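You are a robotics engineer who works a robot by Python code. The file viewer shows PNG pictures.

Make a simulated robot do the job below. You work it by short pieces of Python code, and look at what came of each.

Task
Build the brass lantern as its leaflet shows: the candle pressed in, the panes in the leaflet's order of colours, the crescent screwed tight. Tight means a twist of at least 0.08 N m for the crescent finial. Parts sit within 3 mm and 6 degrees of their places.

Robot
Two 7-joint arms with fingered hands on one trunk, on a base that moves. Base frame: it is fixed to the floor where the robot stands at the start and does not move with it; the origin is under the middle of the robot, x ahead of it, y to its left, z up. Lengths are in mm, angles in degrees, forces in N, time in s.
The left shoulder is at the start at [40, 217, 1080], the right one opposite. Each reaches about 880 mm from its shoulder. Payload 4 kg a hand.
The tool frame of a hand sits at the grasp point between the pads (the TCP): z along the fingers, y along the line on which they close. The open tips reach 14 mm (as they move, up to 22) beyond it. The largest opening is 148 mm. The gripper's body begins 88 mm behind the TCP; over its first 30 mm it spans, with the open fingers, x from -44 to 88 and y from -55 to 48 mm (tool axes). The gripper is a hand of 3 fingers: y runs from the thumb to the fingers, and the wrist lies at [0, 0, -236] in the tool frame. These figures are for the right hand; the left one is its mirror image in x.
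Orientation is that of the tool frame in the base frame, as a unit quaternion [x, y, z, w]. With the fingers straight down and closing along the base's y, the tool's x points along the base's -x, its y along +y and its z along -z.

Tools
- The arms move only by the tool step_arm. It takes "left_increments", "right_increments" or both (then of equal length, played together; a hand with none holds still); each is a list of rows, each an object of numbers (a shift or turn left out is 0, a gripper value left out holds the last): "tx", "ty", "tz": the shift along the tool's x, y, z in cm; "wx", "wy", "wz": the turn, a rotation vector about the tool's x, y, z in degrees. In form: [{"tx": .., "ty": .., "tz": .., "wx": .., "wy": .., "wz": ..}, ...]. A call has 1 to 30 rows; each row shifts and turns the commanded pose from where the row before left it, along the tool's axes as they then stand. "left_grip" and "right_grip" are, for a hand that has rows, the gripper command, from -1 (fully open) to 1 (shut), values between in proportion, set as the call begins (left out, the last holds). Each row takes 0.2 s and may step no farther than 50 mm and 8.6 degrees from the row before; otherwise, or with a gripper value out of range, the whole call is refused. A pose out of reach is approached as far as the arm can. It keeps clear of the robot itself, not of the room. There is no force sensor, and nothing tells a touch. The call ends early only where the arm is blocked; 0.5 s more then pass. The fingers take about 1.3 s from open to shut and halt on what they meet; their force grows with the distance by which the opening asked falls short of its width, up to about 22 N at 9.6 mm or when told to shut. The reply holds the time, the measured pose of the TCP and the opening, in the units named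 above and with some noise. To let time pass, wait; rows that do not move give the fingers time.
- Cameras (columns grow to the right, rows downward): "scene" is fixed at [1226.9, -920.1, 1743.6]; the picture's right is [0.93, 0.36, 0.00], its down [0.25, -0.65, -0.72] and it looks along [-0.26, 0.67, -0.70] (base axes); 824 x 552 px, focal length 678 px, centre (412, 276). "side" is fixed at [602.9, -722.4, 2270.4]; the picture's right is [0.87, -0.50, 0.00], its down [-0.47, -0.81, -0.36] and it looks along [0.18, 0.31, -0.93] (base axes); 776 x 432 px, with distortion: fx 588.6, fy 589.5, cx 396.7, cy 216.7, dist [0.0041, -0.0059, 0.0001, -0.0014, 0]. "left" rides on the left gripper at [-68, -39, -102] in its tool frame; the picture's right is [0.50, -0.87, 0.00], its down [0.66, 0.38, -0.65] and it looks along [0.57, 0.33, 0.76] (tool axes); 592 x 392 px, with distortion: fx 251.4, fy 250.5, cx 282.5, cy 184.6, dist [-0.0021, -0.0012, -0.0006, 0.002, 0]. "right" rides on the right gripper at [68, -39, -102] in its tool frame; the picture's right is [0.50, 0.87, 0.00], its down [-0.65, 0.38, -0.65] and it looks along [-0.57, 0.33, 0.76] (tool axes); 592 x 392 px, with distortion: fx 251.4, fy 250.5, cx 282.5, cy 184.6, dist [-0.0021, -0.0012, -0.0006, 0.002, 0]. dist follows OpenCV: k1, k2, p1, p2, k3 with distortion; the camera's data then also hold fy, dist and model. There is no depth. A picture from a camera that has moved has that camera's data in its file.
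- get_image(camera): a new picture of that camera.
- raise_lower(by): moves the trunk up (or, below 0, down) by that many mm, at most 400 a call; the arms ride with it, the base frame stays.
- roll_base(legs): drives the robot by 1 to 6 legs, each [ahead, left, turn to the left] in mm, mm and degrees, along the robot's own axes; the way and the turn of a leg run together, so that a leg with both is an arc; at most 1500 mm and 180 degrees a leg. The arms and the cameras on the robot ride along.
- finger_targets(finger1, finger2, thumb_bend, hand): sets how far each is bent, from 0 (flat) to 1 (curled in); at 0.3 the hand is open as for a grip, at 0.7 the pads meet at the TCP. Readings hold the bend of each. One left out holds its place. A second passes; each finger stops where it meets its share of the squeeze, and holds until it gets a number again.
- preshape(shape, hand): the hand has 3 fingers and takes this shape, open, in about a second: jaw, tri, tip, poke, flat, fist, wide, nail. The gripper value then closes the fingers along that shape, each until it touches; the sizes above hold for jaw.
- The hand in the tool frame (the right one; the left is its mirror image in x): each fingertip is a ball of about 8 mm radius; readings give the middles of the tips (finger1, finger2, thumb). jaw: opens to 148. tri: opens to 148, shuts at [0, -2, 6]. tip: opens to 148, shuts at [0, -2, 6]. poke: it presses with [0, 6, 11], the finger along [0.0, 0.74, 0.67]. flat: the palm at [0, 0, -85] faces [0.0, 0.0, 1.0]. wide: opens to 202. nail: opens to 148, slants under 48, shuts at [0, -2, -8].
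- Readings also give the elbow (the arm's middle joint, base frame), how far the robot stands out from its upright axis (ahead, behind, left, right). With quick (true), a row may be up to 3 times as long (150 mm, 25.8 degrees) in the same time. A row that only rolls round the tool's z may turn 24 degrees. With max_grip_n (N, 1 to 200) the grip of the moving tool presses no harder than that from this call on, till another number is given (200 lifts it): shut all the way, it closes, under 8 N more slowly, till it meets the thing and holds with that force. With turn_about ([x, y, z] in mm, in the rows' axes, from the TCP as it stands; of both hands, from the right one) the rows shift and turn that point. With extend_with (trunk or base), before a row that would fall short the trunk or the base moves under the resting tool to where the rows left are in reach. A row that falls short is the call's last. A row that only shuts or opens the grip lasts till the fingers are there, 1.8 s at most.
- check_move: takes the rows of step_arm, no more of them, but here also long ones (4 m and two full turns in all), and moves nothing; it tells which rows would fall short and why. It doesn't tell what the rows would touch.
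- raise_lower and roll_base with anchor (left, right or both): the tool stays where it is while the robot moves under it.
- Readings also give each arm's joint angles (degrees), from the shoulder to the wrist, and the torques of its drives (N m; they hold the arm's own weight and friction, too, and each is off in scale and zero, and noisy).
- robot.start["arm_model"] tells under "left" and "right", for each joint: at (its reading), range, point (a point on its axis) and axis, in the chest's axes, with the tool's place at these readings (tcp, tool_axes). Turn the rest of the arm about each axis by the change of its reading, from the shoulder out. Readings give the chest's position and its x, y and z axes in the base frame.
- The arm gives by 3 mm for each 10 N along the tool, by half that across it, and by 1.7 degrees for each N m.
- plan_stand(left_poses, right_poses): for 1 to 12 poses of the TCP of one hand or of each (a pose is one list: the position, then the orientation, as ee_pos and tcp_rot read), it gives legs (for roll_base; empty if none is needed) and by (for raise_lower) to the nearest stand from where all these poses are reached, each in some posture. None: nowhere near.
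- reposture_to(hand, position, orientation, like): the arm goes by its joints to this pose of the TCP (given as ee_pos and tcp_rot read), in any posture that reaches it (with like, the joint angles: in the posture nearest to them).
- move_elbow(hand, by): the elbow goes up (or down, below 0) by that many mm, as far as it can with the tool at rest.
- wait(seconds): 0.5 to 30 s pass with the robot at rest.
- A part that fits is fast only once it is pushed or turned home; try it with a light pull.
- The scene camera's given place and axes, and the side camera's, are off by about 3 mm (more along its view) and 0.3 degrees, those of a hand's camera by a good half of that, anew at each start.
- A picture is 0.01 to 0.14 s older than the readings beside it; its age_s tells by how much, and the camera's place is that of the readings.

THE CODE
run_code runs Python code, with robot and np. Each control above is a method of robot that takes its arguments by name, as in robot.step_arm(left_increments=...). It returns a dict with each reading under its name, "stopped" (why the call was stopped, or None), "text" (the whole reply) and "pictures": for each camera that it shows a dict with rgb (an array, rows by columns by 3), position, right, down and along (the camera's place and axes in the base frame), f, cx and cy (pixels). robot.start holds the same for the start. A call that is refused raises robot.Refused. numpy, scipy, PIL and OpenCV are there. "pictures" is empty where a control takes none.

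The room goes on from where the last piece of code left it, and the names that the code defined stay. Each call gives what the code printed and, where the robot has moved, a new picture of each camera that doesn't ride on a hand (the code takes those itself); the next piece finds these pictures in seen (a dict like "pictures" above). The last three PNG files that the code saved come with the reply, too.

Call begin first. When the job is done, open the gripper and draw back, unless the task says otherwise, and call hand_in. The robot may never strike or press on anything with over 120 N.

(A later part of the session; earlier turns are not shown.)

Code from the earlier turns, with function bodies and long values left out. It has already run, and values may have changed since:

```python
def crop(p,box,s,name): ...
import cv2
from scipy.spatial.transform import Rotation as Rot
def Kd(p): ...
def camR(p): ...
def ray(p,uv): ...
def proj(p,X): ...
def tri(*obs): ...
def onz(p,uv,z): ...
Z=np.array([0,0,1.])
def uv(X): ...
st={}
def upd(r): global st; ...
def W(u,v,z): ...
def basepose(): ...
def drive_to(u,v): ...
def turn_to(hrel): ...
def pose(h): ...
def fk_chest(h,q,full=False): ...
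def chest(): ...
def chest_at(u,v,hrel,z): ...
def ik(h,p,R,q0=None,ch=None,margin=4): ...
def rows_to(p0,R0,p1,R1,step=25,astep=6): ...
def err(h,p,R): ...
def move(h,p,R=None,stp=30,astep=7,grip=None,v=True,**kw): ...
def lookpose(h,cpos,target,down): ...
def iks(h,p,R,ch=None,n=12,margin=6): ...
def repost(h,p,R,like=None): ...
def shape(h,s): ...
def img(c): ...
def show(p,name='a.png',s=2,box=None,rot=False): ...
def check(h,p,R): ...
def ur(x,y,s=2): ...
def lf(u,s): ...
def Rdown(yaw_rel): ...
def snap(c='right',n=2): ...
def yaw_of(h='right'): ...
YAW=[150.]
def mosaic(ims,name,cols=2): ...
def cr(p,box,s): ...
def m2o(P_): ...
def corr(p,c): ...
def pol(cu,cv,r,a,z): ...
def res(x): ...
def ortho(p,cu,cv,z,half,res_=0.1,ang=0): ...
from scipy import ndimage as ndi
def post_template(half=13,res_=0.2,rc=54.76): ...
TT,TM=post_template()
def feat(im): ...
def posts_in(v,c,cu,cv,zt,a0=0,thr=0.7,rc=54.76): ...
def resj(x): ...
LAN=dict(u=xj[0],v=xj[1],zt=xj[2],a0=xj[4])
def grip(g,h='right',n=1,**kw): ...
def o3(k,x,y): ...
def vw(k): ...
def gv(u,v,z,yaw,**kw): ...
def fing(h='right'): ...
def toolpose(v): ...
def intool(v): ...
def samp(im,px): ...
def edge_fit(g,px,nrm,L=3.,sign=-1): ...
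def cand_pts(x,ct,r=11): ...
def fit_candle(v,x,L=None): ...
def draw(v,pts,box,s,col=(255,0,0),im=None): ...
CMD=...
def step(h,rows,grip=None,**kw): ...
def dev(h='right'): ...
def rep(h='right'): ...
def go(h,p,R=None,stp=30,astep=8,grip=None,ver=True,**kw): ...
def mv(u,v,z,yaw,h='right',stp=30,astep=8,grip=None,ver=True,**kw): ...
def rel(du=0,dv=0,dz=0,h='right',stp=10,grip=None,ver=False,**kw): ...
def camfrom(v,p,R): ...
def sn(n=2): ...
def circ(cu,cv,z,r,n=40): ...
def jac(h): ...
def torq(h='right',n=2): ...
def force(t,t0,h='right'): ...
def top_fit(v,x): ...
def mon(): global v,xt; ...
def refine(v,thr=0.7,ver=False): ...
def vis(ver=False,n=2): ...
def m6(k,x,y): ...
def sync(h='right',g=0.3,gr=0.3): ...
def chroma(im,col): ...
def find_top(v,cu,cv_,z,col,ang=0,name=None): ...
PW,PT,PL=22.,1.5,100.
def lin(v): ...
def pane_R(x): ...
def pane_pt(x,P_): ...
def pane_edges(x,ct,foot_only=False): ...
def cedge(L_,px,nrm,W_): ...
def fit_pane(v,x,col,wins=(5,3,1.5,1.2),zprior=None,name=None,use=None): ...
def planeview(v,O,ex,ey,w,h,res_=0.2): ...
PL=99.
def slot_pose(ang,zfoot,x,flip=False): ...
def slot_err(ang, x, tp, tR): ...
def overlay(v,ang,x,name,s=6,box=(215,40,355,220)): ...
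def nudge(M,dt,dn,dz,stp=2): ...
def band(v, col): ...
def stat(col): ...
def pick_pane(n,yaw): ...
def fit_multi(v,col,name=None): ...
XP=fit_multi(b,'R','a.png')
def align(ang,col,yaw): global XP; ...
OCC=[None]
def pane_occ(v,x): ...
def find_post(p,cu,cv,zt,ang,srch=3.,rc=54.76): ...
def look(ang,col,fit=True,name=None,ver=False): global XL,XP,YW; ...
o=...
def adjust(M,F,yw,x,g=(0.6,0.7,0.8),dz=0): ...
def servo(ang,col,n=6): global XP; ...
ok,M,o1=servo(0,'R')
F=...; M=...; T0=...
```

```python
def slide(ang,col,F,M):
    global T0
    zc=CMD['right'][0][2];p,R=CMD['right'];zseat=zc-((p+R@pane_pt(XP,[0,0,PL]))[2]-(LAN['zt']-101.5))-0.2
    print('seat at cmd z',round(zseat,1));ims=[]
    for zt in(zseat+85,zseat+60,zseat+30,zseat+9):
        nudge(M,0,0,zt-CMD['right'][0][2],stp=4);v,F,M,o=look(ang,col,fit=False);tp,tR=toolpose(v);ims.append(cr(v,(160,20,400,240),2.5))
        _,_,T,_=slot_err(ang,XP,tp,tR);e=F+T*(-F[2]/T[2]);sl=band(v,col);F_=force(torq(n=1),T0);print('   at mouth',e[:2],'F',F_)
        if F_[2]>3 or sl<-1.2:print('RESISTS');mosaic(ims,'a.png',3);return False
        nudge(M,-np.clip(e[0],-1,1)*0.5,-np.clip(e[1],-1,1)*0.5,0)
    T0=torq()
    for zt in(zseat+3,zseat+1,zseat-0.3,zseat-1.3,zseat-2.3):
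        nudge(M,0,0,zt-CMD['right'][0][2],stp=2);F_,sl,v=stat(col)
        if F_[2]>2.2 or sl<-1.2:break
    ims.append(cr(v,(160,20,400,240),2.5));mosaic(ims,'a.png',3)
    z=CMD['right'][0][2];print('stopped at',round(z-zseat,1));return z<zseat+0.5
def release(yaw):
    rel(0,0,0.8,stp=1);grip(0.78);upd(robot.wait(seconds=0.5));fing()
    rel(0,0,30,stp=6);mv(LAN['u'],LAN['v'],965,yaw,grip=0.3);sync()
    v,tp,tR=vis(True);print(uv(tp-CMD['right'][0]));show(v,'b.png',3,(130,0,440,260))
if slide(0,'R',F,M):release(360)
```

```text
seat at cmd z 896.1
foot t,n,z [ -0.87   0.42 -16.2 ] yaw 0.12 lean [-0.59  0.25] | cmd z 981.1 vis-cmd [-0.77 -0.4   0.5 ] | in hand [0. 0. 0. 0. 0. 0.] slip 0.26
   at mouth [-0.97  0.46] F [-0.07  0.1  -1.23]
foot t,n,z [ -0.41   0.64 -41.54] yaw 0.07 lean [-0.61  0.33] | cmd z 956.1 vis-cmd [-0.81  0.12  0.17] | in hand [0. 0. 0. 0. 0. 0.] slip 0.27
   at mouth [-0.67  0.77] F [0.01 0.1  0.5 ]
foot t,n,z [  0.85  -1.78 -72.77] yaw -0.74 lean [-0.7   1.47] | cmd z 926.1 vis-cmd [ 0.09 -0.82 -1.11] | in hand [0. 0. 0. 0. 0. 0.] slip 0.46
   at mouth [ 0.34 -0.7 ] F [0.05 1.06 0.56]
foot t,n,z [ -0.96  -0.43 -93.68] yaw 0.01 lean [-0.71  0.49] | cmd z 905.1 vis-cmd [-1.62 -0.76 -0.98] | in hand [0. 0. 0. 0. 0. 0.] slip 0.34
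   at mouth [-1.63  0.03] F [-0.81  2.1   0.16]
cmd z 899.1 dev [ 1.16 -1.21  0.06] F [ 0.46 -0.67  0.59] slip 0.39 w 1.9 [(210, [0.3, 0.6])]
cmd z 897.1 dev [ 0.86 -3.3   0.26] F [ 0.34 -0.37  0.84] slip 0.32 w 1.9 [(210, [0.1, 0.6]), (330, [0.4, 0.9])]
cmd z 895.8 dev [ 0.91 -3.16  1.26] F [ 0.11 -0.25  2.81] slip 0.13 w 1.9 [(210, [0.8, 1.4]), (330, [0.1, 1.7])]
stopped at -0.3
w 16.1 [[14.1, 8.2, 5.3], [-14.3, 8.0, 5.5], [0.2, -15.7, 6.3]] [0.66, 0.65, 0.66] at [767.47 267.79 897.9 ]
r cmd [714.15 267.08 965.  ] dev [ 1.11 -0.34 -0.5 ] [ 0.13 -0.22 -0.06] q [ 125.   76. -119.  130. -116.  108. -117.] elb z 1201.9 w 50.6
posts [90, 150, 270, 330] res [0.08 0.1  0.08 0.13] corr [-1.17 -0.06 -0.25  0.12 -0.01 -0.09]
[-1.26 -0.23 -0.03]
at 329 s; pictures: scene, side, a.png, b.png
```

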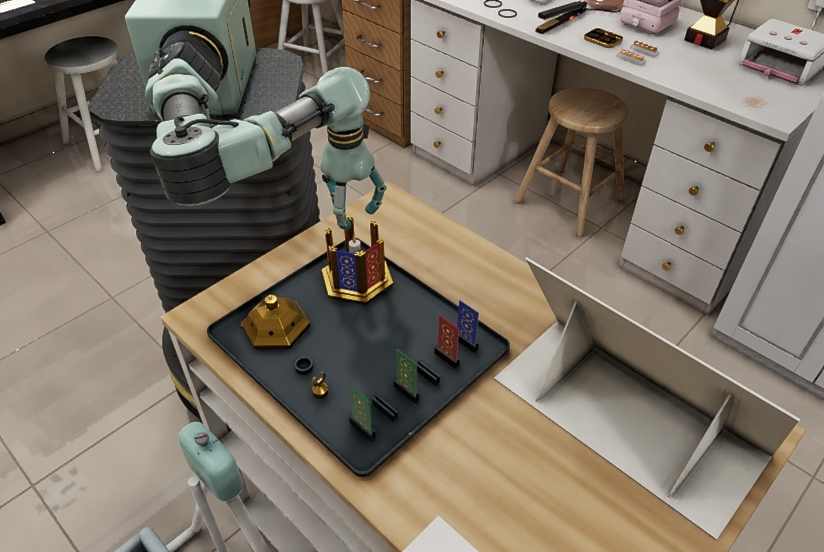

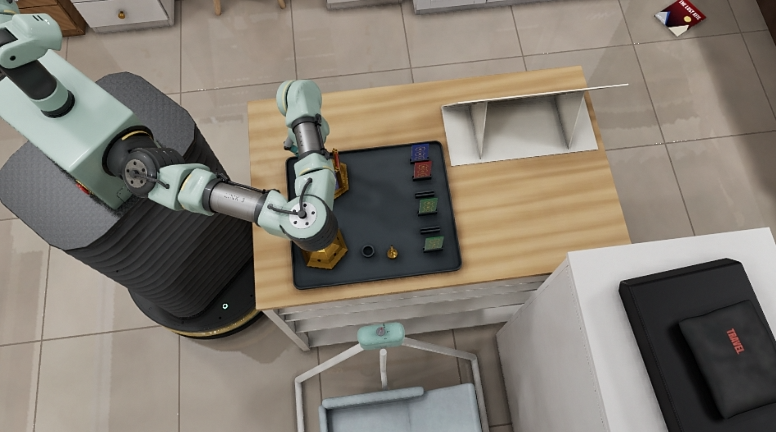

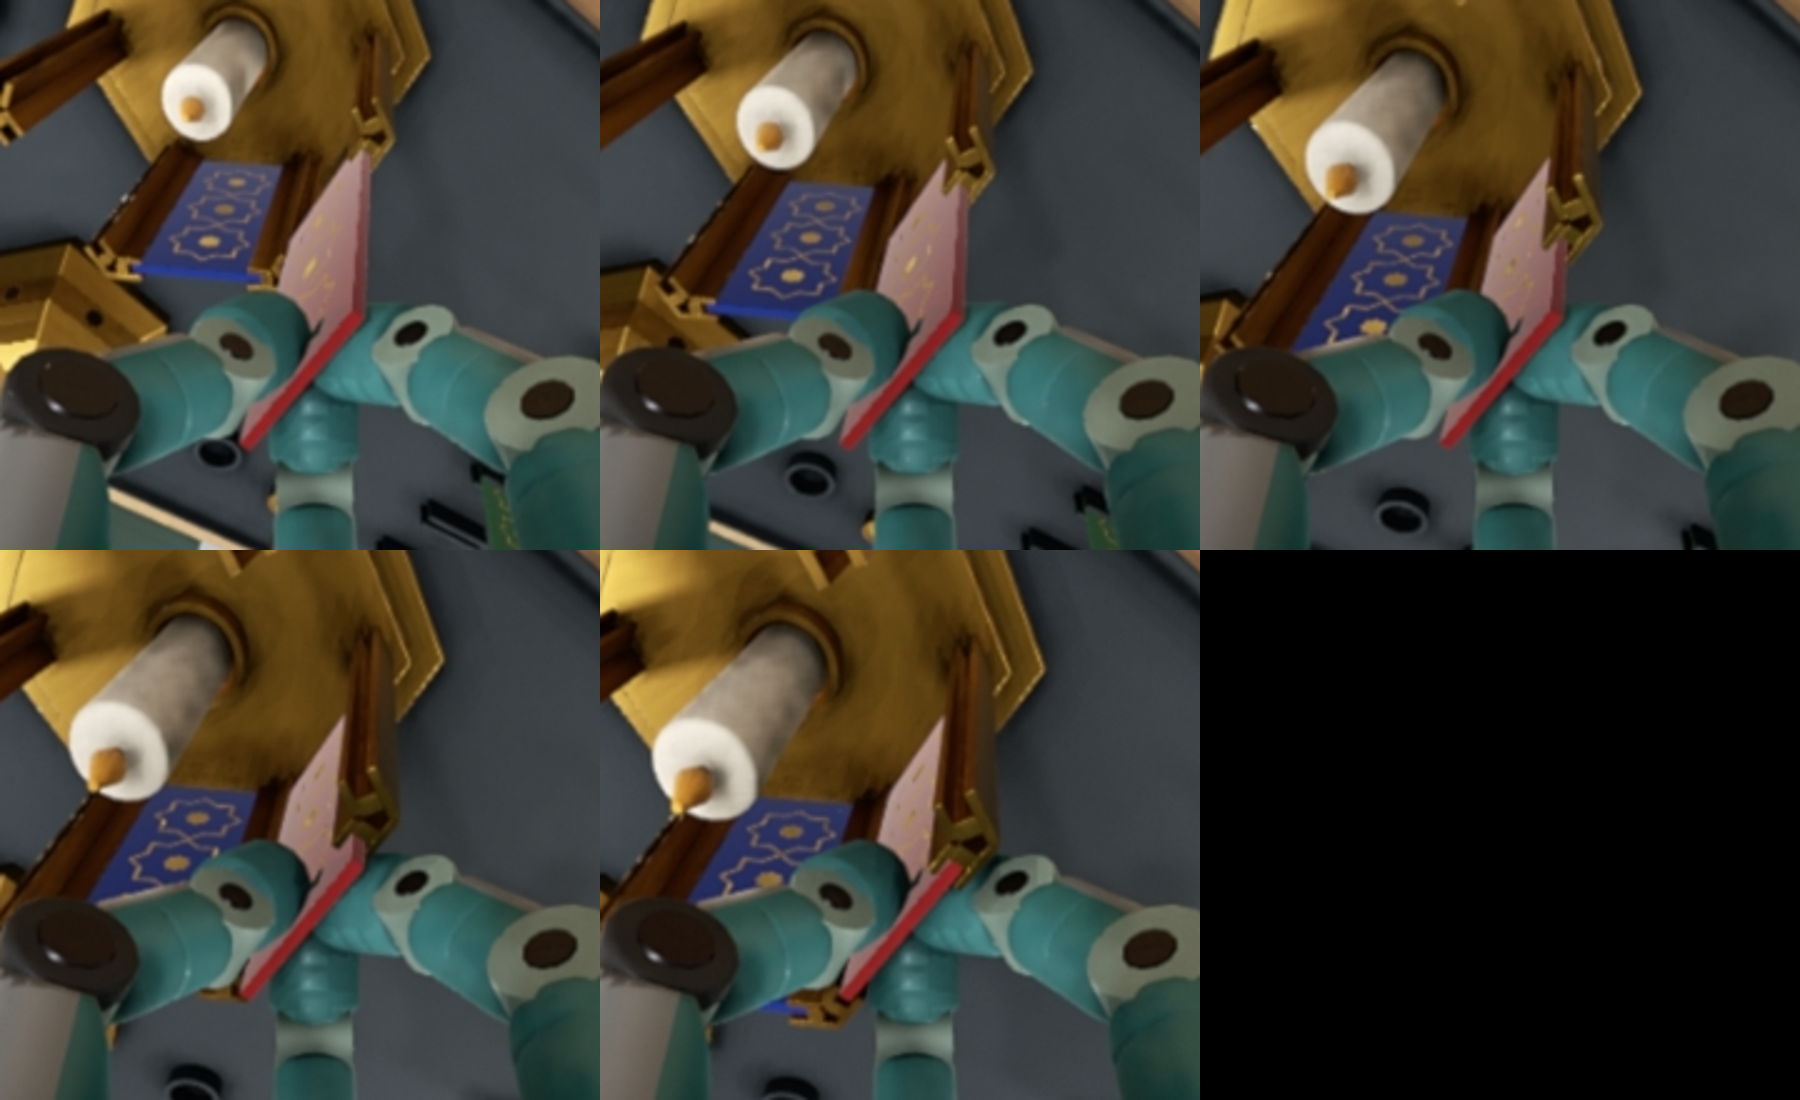

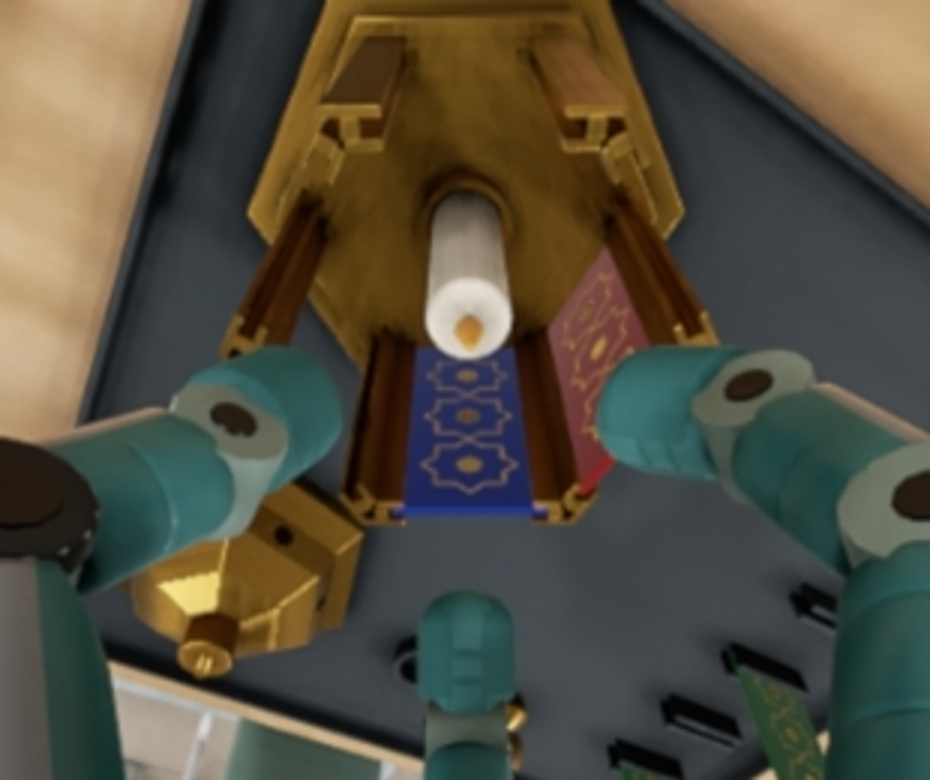

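```python
a=pick_pane('G3',90.35)
rel(-15,0,100,stp=20)
mv(860,190,1020,100);sync();upd(robot.wait(seconds=0.5));b=sn(3)
XP=fit_multi(b,'G','a.png')
print(st['chest position'],uv(basepose()[0]))
for s in [(215,276,45),(150,276,45),(90,276,45),(90,330,45)]:
    for z in(922,800):
        p,R=slot_pose(60,z,XP);q,e=ik('right',p,R,[120,70,-115,110,-116,110,150],chest_at(*s,st['chest position'][2]),margin=0);print(s,z,q.round(),round(e,1))
```

```text
r cmd [955.   142.99 985.  ] dev [ 0.01 -1.54  2.2 ] [-0.18  0.31  0.01] q [ 113.   76. -106.   70. -128.  120.   88.] elb z 1187.7 w 30.3
r cmd [985.   142.99 925.  ] dev [ 0.56 -2.26  2.  ] [-0.21  0.43  0.01] q [ 101.   73. -104.   60. -120.  107.   88.] elb z 1173.1 w 30.3
top [985.11 136.63 884.09] 0.39 0.52
top [985.81 137.04 884.09] -0.17 0.55
r cmd [985.19 140.84 881.  ] dev [-0.47 -0.68  0.7 ] [ 0.16 -0.2  -0.11] q [  93.   73. -102.   60. -115.   99.   92.] elb z 1150.0 w 30.3
w 3.0 [[5.6, 4.8, 4.4], [-5.8, 4.4, 5.5], [0.0, -11.2, 5.6]] [0.7, 0.7, 0.68] at [984.7  139.93 881.6 ]
w 3.0 [[5.6, 4.8, 4.4], [-5.8, 4.4, 5.5], [0.0, -11.2, 5.6]] [0.7, 0.7, 0.68] at [986.65 140.22 913.8 ]
r cmd [ 860.  190. 1020.] dev [-1.81 -0.61 -0.9 ] [-0.11 -0.03 -0.24] q [ 118.   81. -103.   98. -131.  131.   95.] elb z 1189.8 w 2.8
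pane [-0.39 -4.03 -3.18 -0.95  0.06  0.74] [ 0.07  0.07  0.11 -0.43 -0.01  0.02 -0.46] 0.36 foot [-0.3  -2.39 95.81]
[309.7, 173.1, 1154.3] [215.72 276.     0.  ]
(215, 276, 45) 922 [ 105.   67.  -90.  117. -121.  125.  172.] 0.0
(215, 276, 45) 800 [  64.   66.  -62.  120. -139.  124.  172.] 0.0
(150, 276, 45) 922 [ 120.   64. -112.  103. -114.  113.  164.] 0.0
(150, 276, 45) 800 [  96.   67. -102.  106. -120.  101.  172.] 0.0
(90, 276, 45) 922 [ 118.   61. -114.   89. -113.  113.  152.] 0.0
(90, 276, 45) 800 [ 102.   63. -113.   91. -113.   95.  162.] 0.0
(90, 330, 45) 922 [ 123.   69. -117.   93. -117.  116.  147.] 0.0
(90, 330, 45) 800 [ 106.   70. -116.   95. -114.   95.  159.] 0.0
at 352 s; pictures: scene, side, a.png
```

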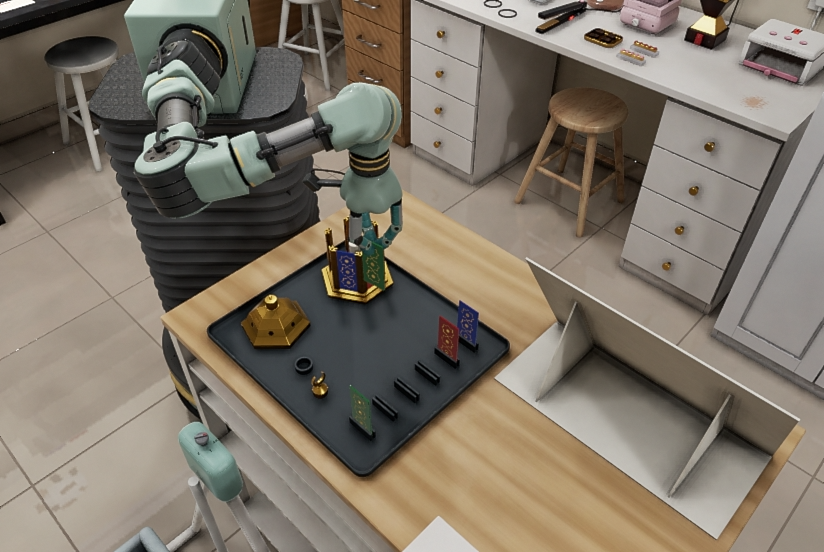

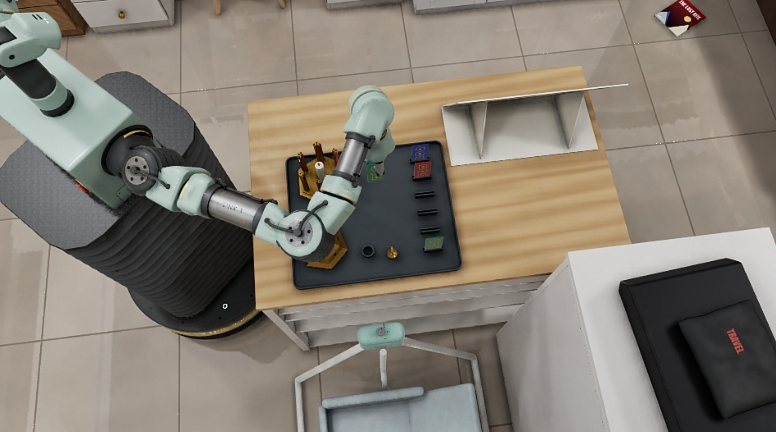

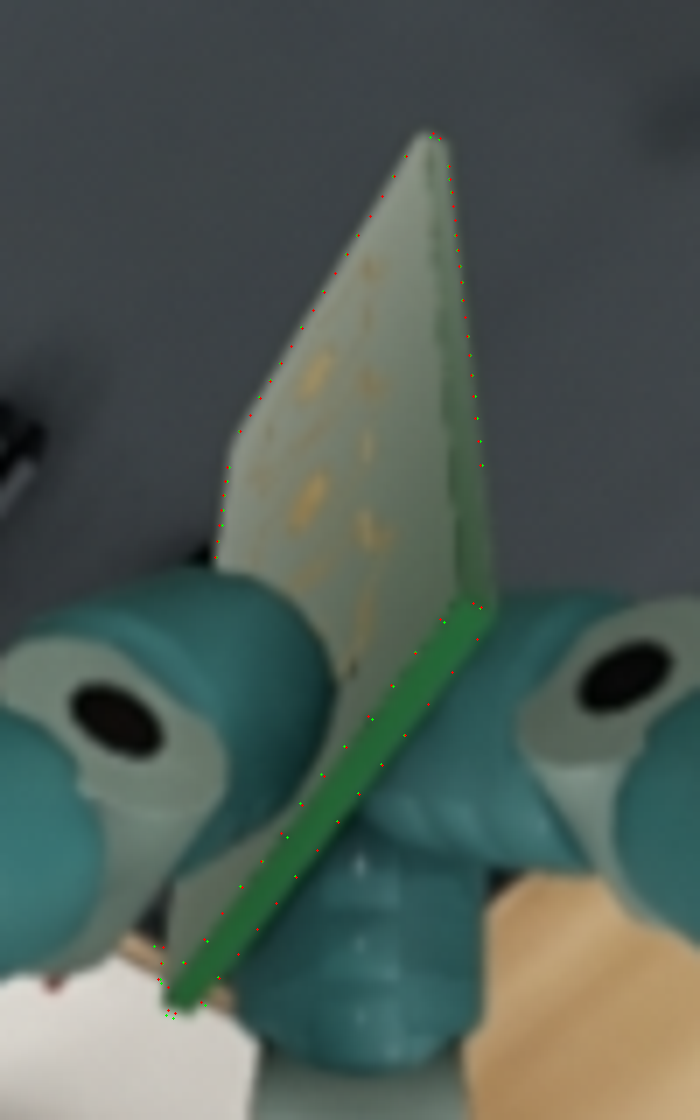

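```python
def resync(h='right',n=5):
    # readings' noise is drawn anew with each small move: average over a few up/down moves
    CMD[h]=list(pose(h));ds=[];rs=[]
    for k in range(n+1):
        rel(0,0,3 if k%2==0 else -3,h=h);p,R=pose(h);ds.append(p-CMD[h][0]);rs.append(Rot.from_matrix(R@CMD[h][1].T).as_rotvec())
    CMD[h]=[CMD[h][0]+np.mean(ds,0),Rot.from_rotvec(np.mean(rs,0)).as_matrix()@CMD[h][1]]
rel(0,0,25)
drive_to(75,300);resync()
LAN['u']+=0.7
def approach(ang,col,yaw):
    global XP
    YAW[0]=yaw
    p,R=slot_pose(ang,922,XP);go('right',p+Z*10,R);go('right',p,R,ver=False)
    v,F,M,o=look(ang,col,ver=True);XP=XL.copy()
    p,R=slot_pose(ang,908,XP);tp,tR=toolpose(v);off=CMD['right'][0]-tp;go('right',p+off,R,stp=6,ver=False)
    v,F,M,o=look(ang,col,ver=True);XP=XL.copy()
    adjust(M,F,YW,XP,dz=2.6-F[2])
    return servo(ang,col)
ok,M,o1=approach(60,'G',60);print(ok);o1.save('a.png');rep()
```

```text
base uv [ 71.91 301.84   0.  ] head rel 45.5
r cmd [ 740.39  312.35 1027.76] dev [-0.43 -0.42  0.84] [0.19 0.08 0.07] q [ 107.   66.  -93.   86. -130.  129.  139.] elb z 1204.0 w 2.8
posts [30, 90, 270, 330] res [0.22 0.06 0.13 0.06] corr [ 1.28 -0.1  -1.49  0.09  0.1  -0.17]
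foot t,n,z [ 1.85  0.7  20.71] yaw -0.22 lean [-0.04 -0.05] | cmd z 1017.8 vis-cmd [1.82 0.68 0.91] | in hand [ 0.01 -0.03  0.11 -0.1  -0.04 -0.03] slip 0.24
posts [30, 90, 270, 330] res [0.37 0.18 0.25 0.18] corr [ 2.17  0.51 -0.86  0.16  0.07 -0.2 ]
foot t,n,z [-0.18  0.91  5.68] yaw -0.16 lean [-0.05  0.21] | cmd z 1002.9 vis-cmd [1.59 1.77 0.72] | in hand [ 0.01  0.02  0.03 -0.03 -0.07  0.04] slip 0.02
posts [90, 270, 330] res [0.12 0.09 0.13] corr [ 2.01  0.25 -1.61  0.08 -0.03  0.18]
foot t,n,z [0.16 0.12 3.06] yaw 0.32 lean [-0.03 -0.21] | cmd z 999.9 vis-cmd [1.87 1.2  1.24] | in hand [-0.05  0.01  0.03 -0.06 -0.03 -0.01] slip 0.12
True
r cmd [741.24 310.37 999.86] dev [0.2  0.12 1.54] [ 0.15  0.12 -0.08] q [ 102.   67.  -92.   88. -129.  125.  142.] elb z 1190.7 w 2.8
at 366 s; pictures: scene, side, a.png
```

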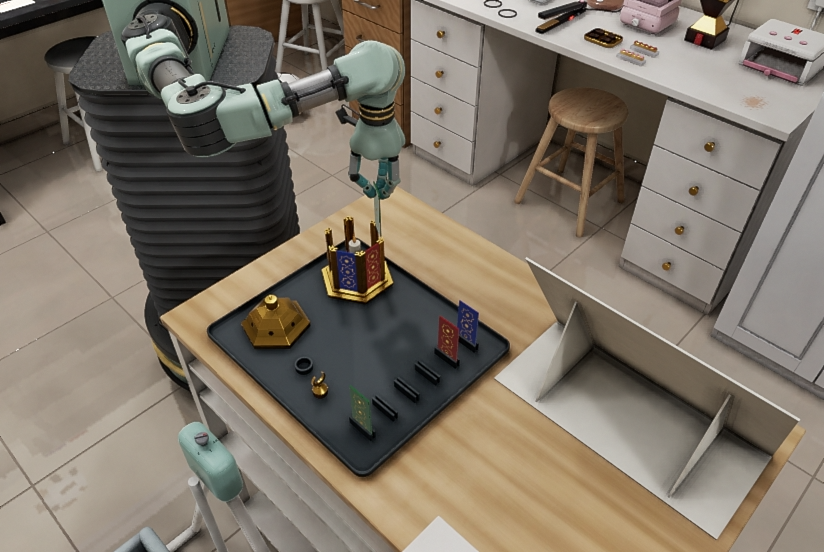

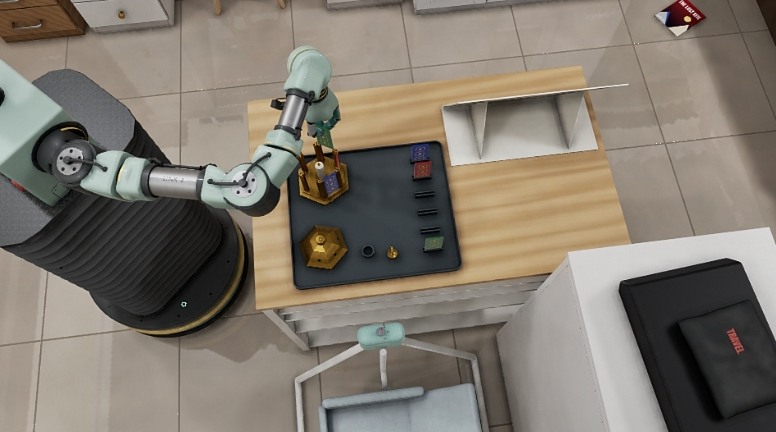

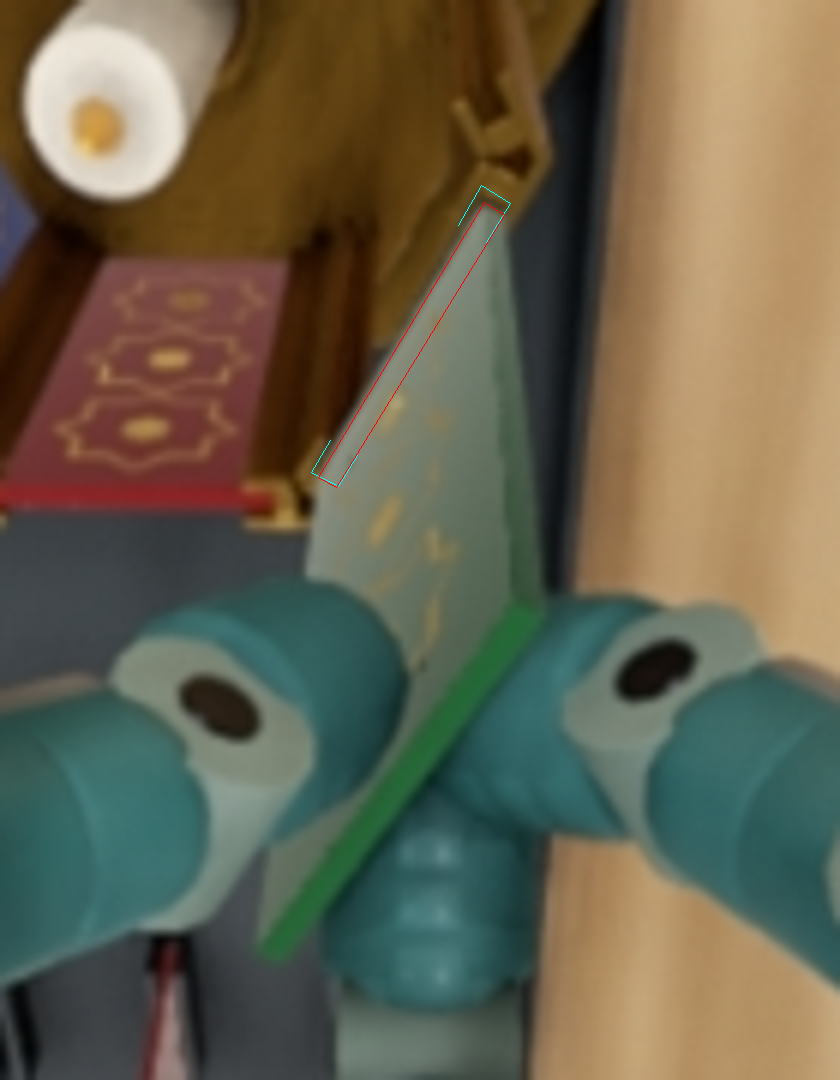

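```python
CMD['right'][0]=CMD['right'][0]+M.T@np.array([1.8,1.2,0.9])
def enter(ang,col,M):
    global T0
    T0=torq();nudge(M,0,0,-7,stp=1);v,F,M,o2=look(ang,col,fit=False);F_=force(torq(),T0);sl=band(v,col);print('F',F_);o2.save('c.png')
    return F_[2]<1.5 and sl>-0.8 and F[2]<-2.8,F,M
ok,F,M=enter(60,'G',M);print(ok)
if ok and slide(60,'G',F,M):release(90)
```

```text
foot t,n,z [-0.08 -0.93 -4.23] yaw 0.12 lean [ 0.06 -0.27] | cmd z 993.8 vis-cmd [-0.07 -1.12  0.04] | in hand [0. 0. 0. 0. 0. 0.] slip 0.13
F [-0.01  0.33 -0.52]
True
seat at cmd z 896.3
foot t,n,z [ -0.07   0.04 -16.41] yaw 0.39 lean [ 0.01 -0.16] | cmd z 981.3 vis-cmd [-0.13 -0.03  0.3 ] | in hand [0. 0. 0. 0. 0. 0.] slip 0.1
   at mouth [-0.07  0.02] F [ 0.02  0.77 -0.69]
foot t,n,z [  0.45  -0.61 -42.69] yaw 0.09 lean [ 0.08 -0.03] | cmd z 956.3 vis-cmd [ 0.44 -0.55 -0.99] | in hand [0. 0. 0. 0. 0. 0.] slip 0.16
   at mouth [ 0.48 -0.62] F [ 0.1   1.54 -0.67]
foot t,n,z [ -0.73   0.69 -72.01] yaw 0.31 lean [ 0.1 -0.3] | cmd z 926.3 vis-cmd [-0.48  0.17 -0.3 ] | in hand [0. 0. 0. 0. 0. 0.] slip 0.09
   at mouth [-0.65  0.47] F [ 0.31  2.48 -1.86]
foot t,n,z [ -0.47   0.53 -92.23] yaw 0.13 lean [ 0.13 -0.22] | cmd z 905.3 vis-cmd [-0.52  0.33  0.47] | in hand [0. 0. 0. 0. 0. 0.] slip 0.2
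   at mouth [-0.35  0.33] F [-0.11  3.16 -1.97]
cmd z 899.3 dev [ 1.75 -1.76 -1.43] F [ 0.26  0.7  -0.32] slip -0.02 w 2.7 [(30, [-0.2, 0.9]), (270, [-0.2, 0.7])]
cmd z 897.3 dev [ 2.01 -2.62  0.17] F [-0.05  0.46  0.06] slip -0.02 w 2.7 [(30, [-0.4, 0.9]), (270, [-0.4, 0.7])]
cmd z 896.0 dev [ 1.54 -1.52  0.37] F [ 0.46 -0.46  2.58] slip -0.22 w 2.7 [(30, [-0.7, 0.5]), (270, [-0.4, 0.9])]
stopped at -0.3
w 17.0 [[14.5, 8.5, 5.1], [-13.7, 8.5, 5.4], [-0.7, -15.2, 6.1]] [0.66, 0.66, 0.66] at [741.98 310.51 896.8 ]
r cmd [714.85 267.08 965.  ] dev [ 0.87 -0.91  0.1 ] [-0.07  0.34  0.13] q [  99.   76.  -93.   99. -126.  118.  118.] elb z 1175.2 w 52.6
posts [150, 210, 270] res [0.26 0.36 0.22] corr [ 0.09 -0.12 -0.84 -0.04 -0.    0.08]
[-0.53 -0.2   0.62]
at 396 s; pictures: scene, side, c.png, a.png, b.png
```

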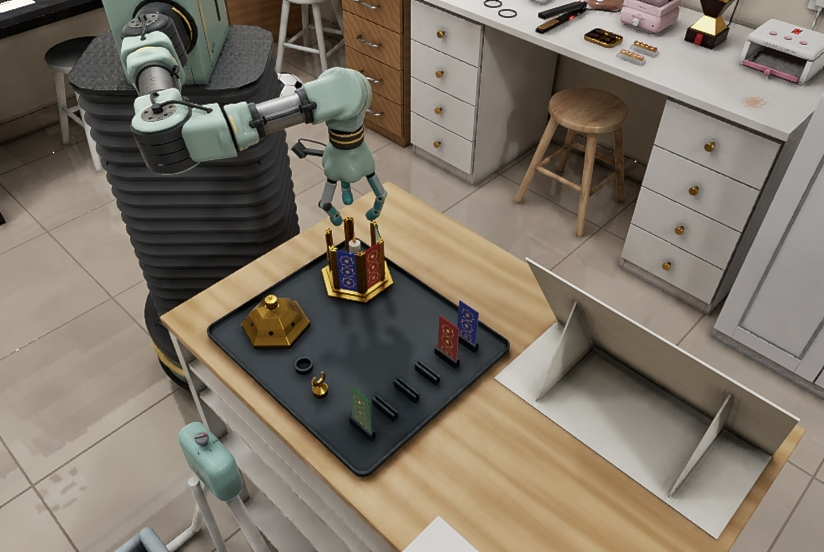

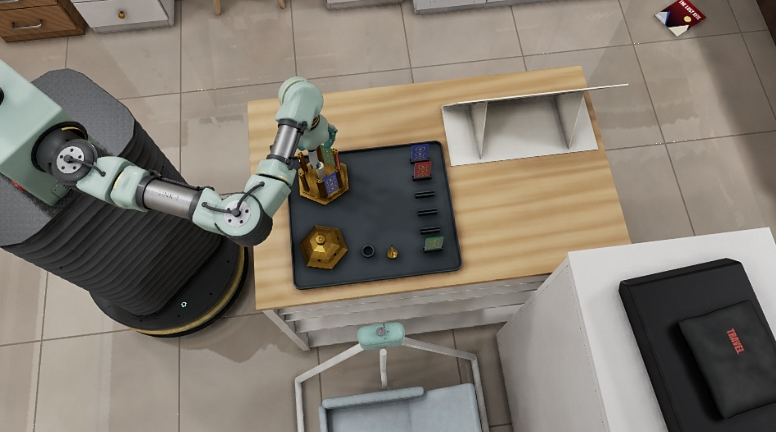

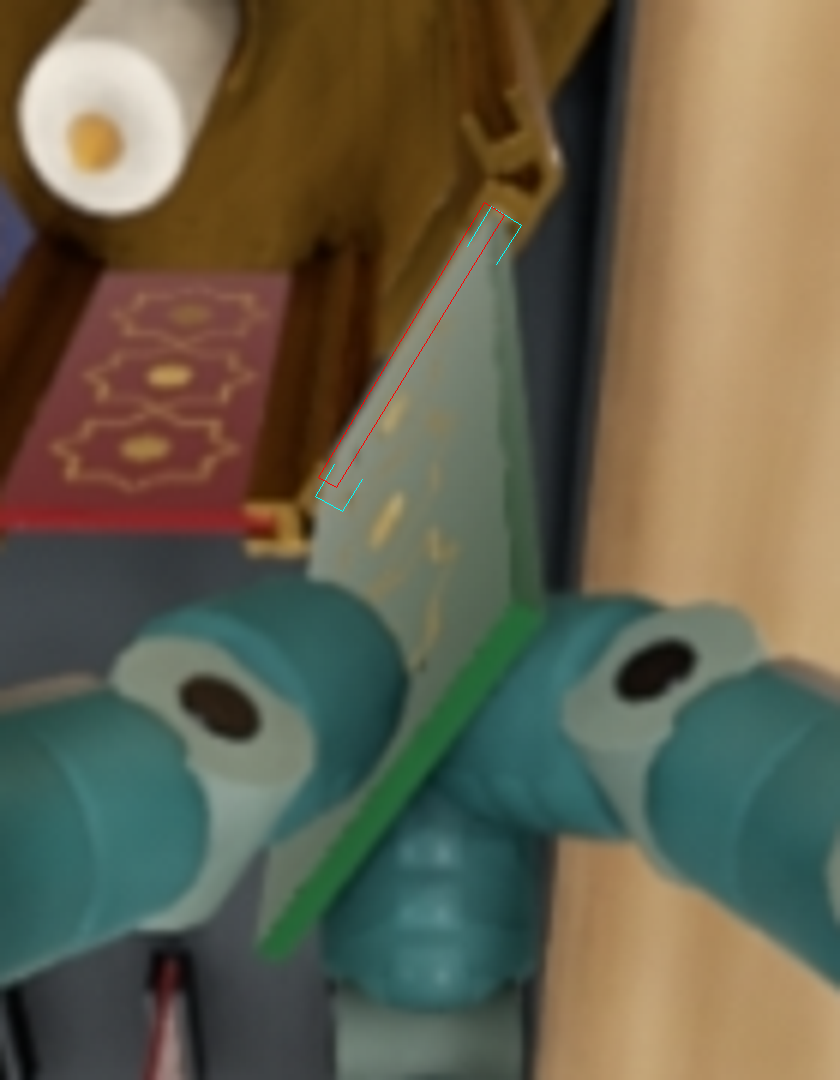

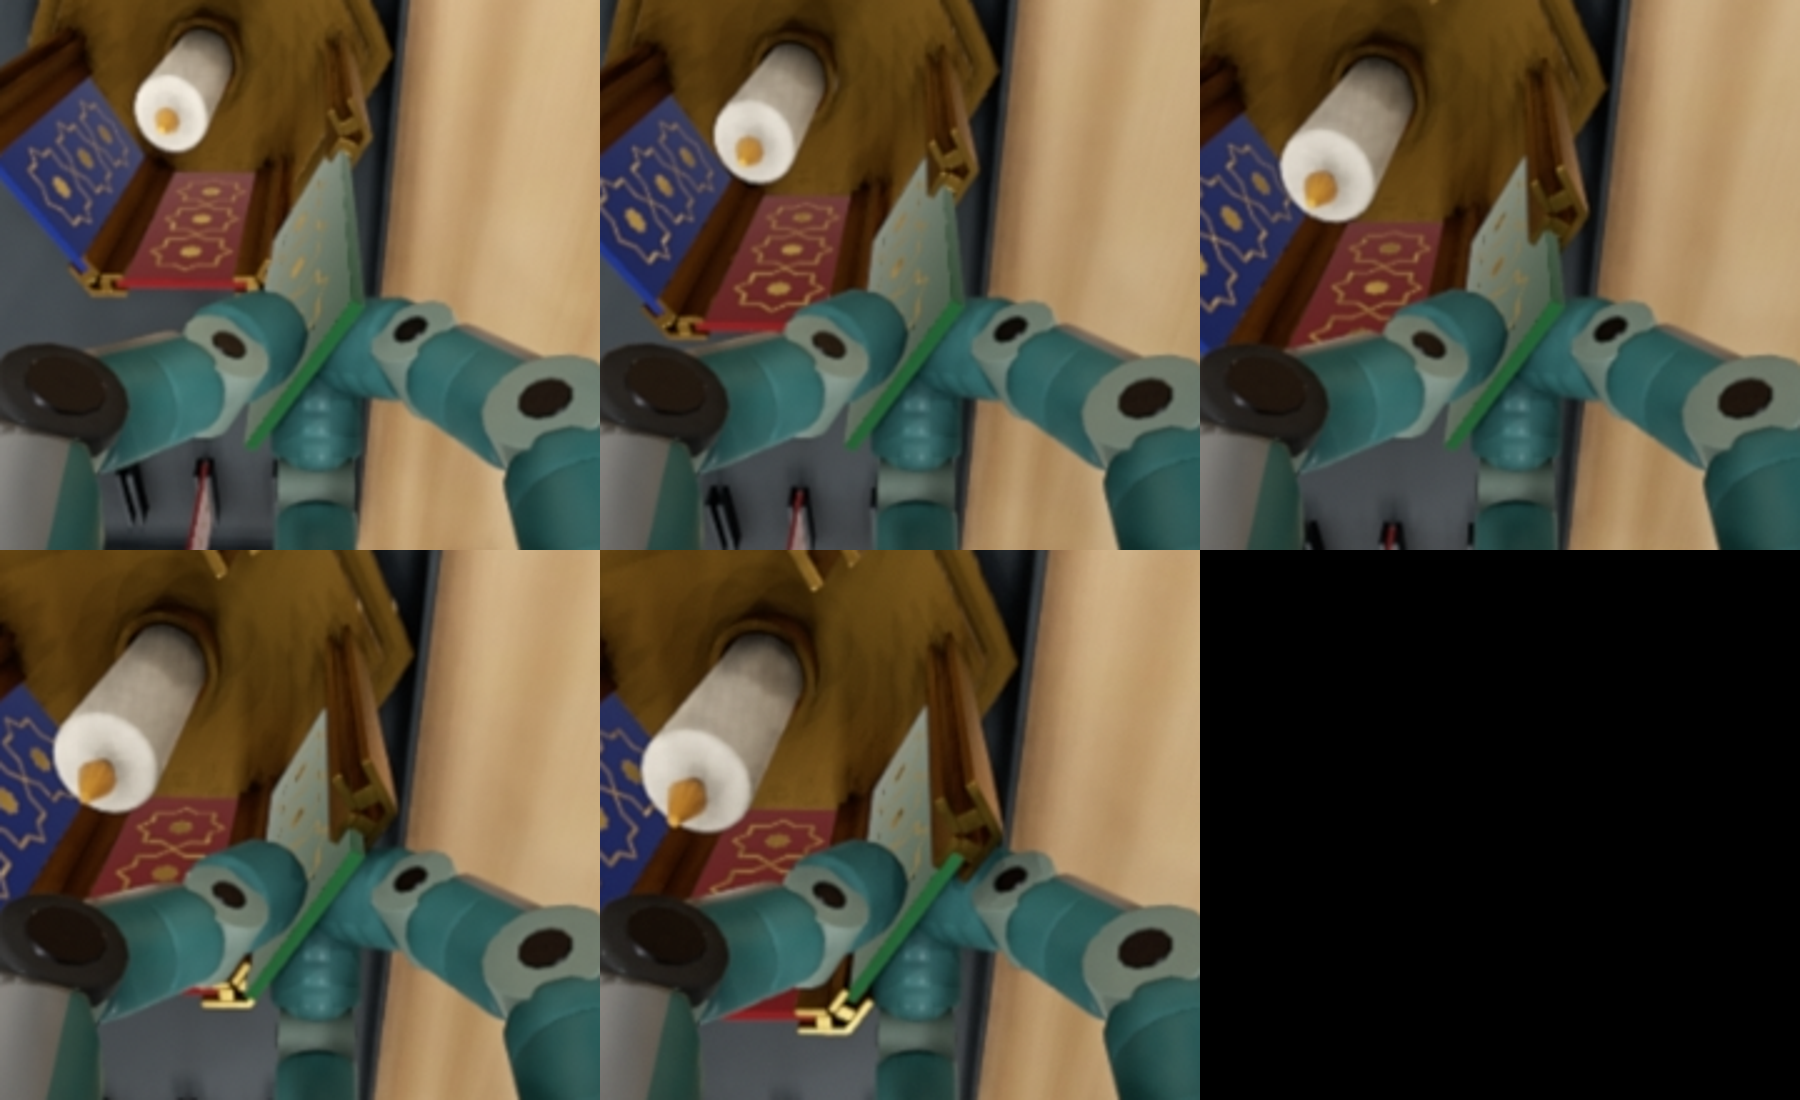

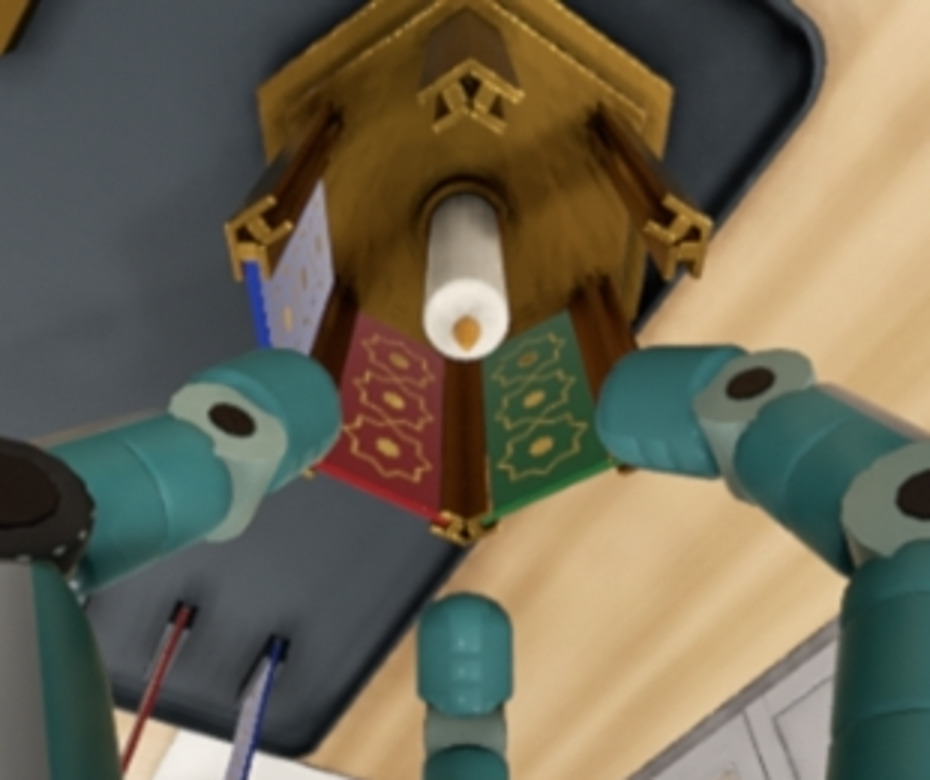

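```python
mv(700,230,1020,150)
drive_to(188,280);resync()
mv(LAN['u'],LAN['v'],975,240,grip=-0.3);sync();v,tp,tR=vis(True);print('vis-cmd',uv(tp-CMD['right'][0]));CMD['right'][0]=CMD['right'][0]+0.5*(tp-CMD['right'][0])
mv(850,120,1000,260)
a=pick_pane('G1',270.35)
rel(-15,0,100,stp=20)
mv(860,190,1020,290);sync();upd(robot.wait(seconds=0.5));b=sn(3)
XP=fit_multi(b,'G','a.png')
```

```text
r cmd [ 700.  230. 1020.] dev [ 0.68 -2.36 -0.4 ] [ 0.25  0.07 -0.18] q [ 109.   81.  -93.  102. -132.  132.   49.] elb z 1181.7 w 52.6
base uv [187.62 281.91   0.  ] head rel 45.5
r cmd [714.85 267.08 975.  ] dev [-0.85  1.08 -1.7 ] [-0.34  0.02 -0.29] q [ 103.   78.  -95.  124. -122.  117.   -7.] elb z 1182.2 w 95.1
posts [30, 90, 150, 210, 270, 330] res [0.26 0.12 0.08 0.1  0.09 0.22] corr [-0.34  0.81  0.99 -0.01 -0.02  0.15]
vis-cmd [-1.28  0.37 -0.21]
r cmd [ 850.  120. 1000.] dev [-0.02 -1.58  1.3 ] [ 0.13 -0.1   0.21] q [ 111.   89.  -95.   94. -138.  134.  -79.] elb z 1159.9 w 95.1
r cmd [956.37  31.23 985.  ] dev [ 0.07 -1.76 -1.  ] [0.22 0.05 0.01] q [ 108.   81.  -98.   54. -136.  123. -115.] elb z 1178.3 w 29.2
r cmd [986.37  31.23 925.  ] dev [ 1.06 -0.45 -1.4 ] [ 0.25 -0.07  0.01] q [  95.   74.  -96.   39. -123.  109. -116.] elb z 1159.7 w 29.2
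top [984.9   32.45 883.59] 0.32 0.55
top [986.25  32.12 883.59] 0.14 0.56
r cmd [986.87  28.33 881.  ] dev [-0.57 -0.53  0.9 ] [0.11 0.02 0.01] q [  86.   74.  -94.   38. -116.  102. -113.] elb z 1141.9 w 29.2
w 2.1 [[5.9, 5.1, 5.3], [-6.1, 5.0, 4.8], [-0.7, -9.3, 6.2]] [0.7, 0.7, 0.69] at [986.4   27.83 881.8 ]
w 2.6 [[5.9, 4.7, 5.5], [-6.3, 3.9, 5.0], [-0.7, -9.5, 5.8]] [0.7, 0.7, 0.69] at [987.29  30.07 912.6 ]
r cmd [ 860.  190. 1020.] dev [-1.18  0.21  1.2 ] [0.06 0.15 0.11] q [ 110.   79.  -95.   91. -134.  132. -101.] elb z 1186.2 w 2.2
pane [-0.5  -3.85 -2.91 -3.07 -1.13  0.75] [ 0.05  0.05  0.15 -0.48  0.26 -0.1  -0.19] 0.24 foot [-2.48  1.43 95.93]
at 426 s; pictures: scene, side, a.png
```

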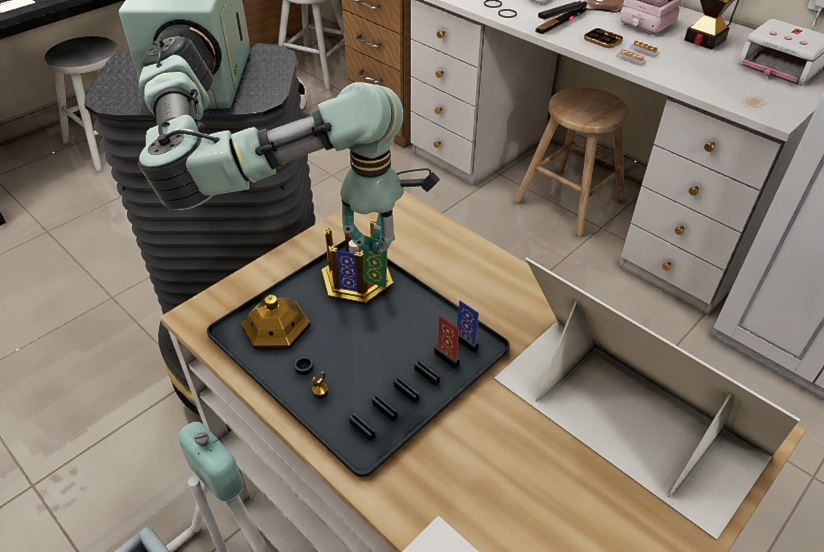

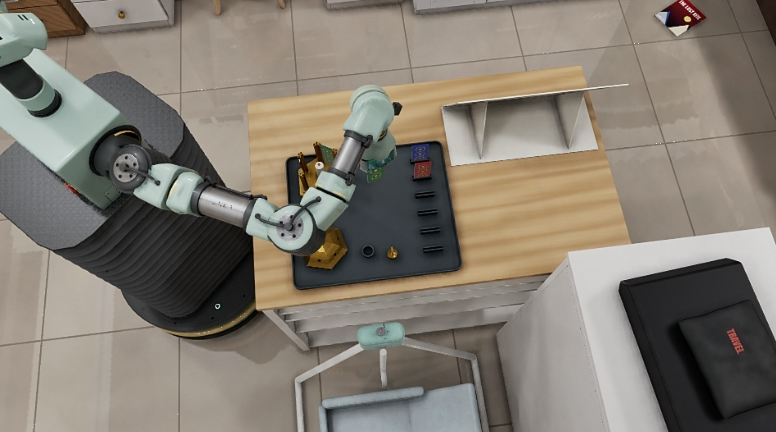

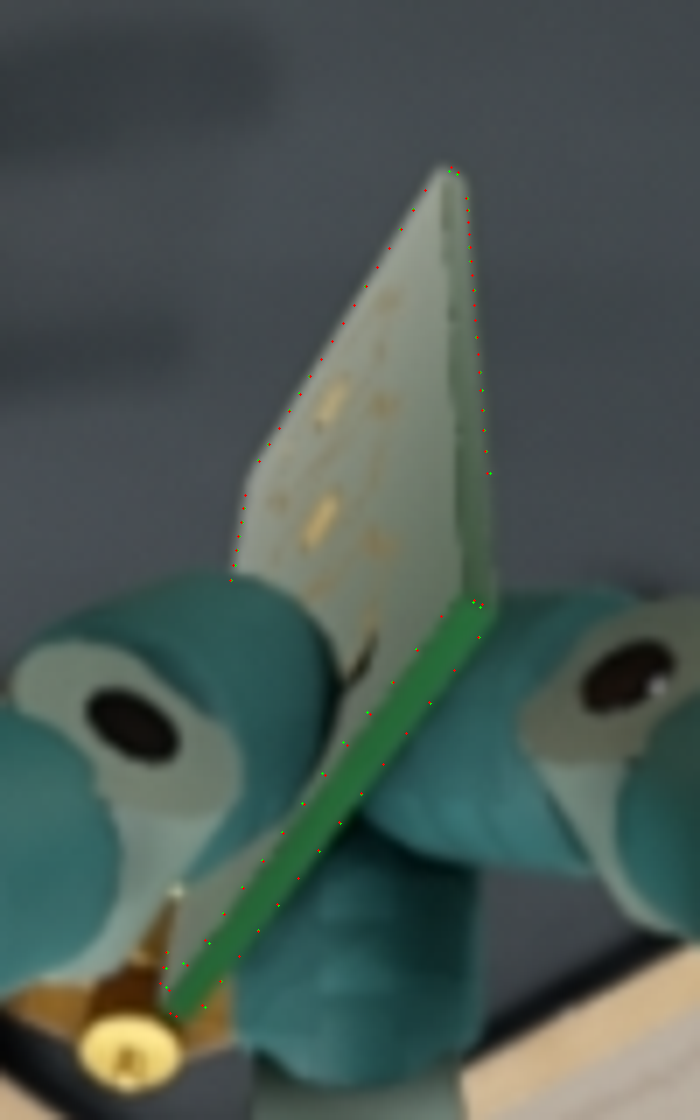

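```python
def servo(ang,col,n=7):
    global XP
    for k in range(n):
        v,F,M,o=look(ang,col,ver=(k==0));XP=XL.copy()
        if k==0:
            tp,tR=toolpose(v);d=tp-CMD['right'][0]
            if np.linalg.norm(d)>1.2:CMD['right'][0]=CMD['right'][0]+0.7*d
        good=abs(F[0])<0.5 and abs(F[1])+abs(YW)*0.38<0.4
        if good and F[2]<2.2:return True,M,o
        dz=-min(1.0,max(0,F[2]-1.3))
        if good:nudge(M,0,0,dz)
        else:adjust(M,F,YW if abs(YW)>0.25 else 0,XL,g=(0.6 if abs(F[0])>0.3 else 0,0.6,0.8),dz=dz)
    return False,M,o
def approach(ang,col,yaw):
    global XP
    YAW[0]=yaw
    p,R=slot_pose(ang,922,XP);go('right',p+Z*10,R);go('right',p,R,ver=False)
    v,F,M,o=look(ang,col,ver=True);XP=XL.copy()
    p,R=slot_pose(ang,909,XP);tp,tR=toolpose(v);off=CMD['right'][0]-tp;go('right',p+off,R,stp=6,ver=False)
    v,F,M,o=look(ang,col,ver=True);XP=XL.copy()
    adjust(M,F,YW,XP,dz=4-F[2])
    return servo(ang,col)
ok,M,o1=approach(240,'G',240);print(ok);o1.save('a.png');rep()
if ok:ok,F,M=enter(240,'G',M);print(ok)
```

```text
r cmd [ 689.59  221.99 1027.9 ] dev [-0.06  1.2  -0.1 ] [0.06 0.2  0.02] q [ 106.   85.  -82.  131. -124.  133.  -16.] elb z 1173.9 w 2.2
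posts [90, 150, 210, 270] res [0.07 0.09 0.1  0.16] corr [-0.68  0.03  0.28 -0.07  0.09 -0.21]
foot t,n,z [-1.02 -0.05 19.63] yaw 0.03 lean [ 0.26 -0.22] | cmd z 1017.9 vis-cmd [-0.53 -0.26 -0.09] | in hand [-0.22  0.    0.17 -0.14 -0.07  0.26] slip 0.19
posts [90, 150, 210, 270] res [0.06 0.11 0.16 0.09] corr [-0.59  0.61  0.05 -0.04 -0.04  0.02]
foot t,n,z [-0.33 -0.07  7.38] yaw 0.1 lean [0.04 0.04] | cmd z 1005.2 vis-cmd [-0.85 -0.27  0.42] | in hand [ 0.02 -0.01  0.03  0.03  0.02  0.06] slip 0.05
posts [90, 150, 210, 270] res [0.05 0.05 0.09 0.02] corr [-0.39 -0.47  0.07  0.03  0.02 -0.12]
foot t,n,z [ 1.48 -0.44  3.23] yaw -0.27 lean [-0.65  0.17] | cmd z 1001.8 vis-cmd [ 0.13 -0.53 -0.37] | in hand [-0.04 -0.04 -0.02 -0.01  0.36 -0.15] slip 0.08
foot t,n,z [0.77 0.03 2.8 ] yaw -0.32 lean [-0.79  0.28] | cmd z 1000.8 vis-cmd [ 0.13 -0.22  0.13] | in hand [ 0.05 -0.01 -0.06  0.05  0.1  -0.12] slip -0.03
foot t,n,z [-0.18 -0.13  2.36] yaw 0.24 lean [-0.52  0.14] | cmd z 999.8 vis-cmd [-0.14 -0.44  0.62] | in hand [ 0.05 -0.05 -0.07 -0.05 -0.16  0.12] slip 0.08
foot t,n,z [ 0.4  -0.11  1.09] yaw 0.21 lean [-0.69  0.11] | cmd z 998.8 vis-cmd [ 0.28 -0.44  0.33] | in hand [-0.01 -0.01 -0.03 -0.    0.07 -0.04] slip -0.06
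True
r cmd [688.96 221.72 998.78] dev [ 0.59 -0.59  1.52] [-0.04 -0.12 -0.01] q [ 102.   87.  -83.  133. -124.  126.  -12.] elb z 1168.1 w 2.2
foot t,n,z [ 0.18  0.56 -6.12] yaw 0.24 lean [-0.74  0.13] | cmd z 991.8 vis-cmd [0.   0.25 0.11] | in hand [0. 0. 0. 0. 0. 0.] slip 0.01
F [ 0.04  0.32 -0.53]
True
at 441 s; pictures: scene, side, a.png, c.png
```

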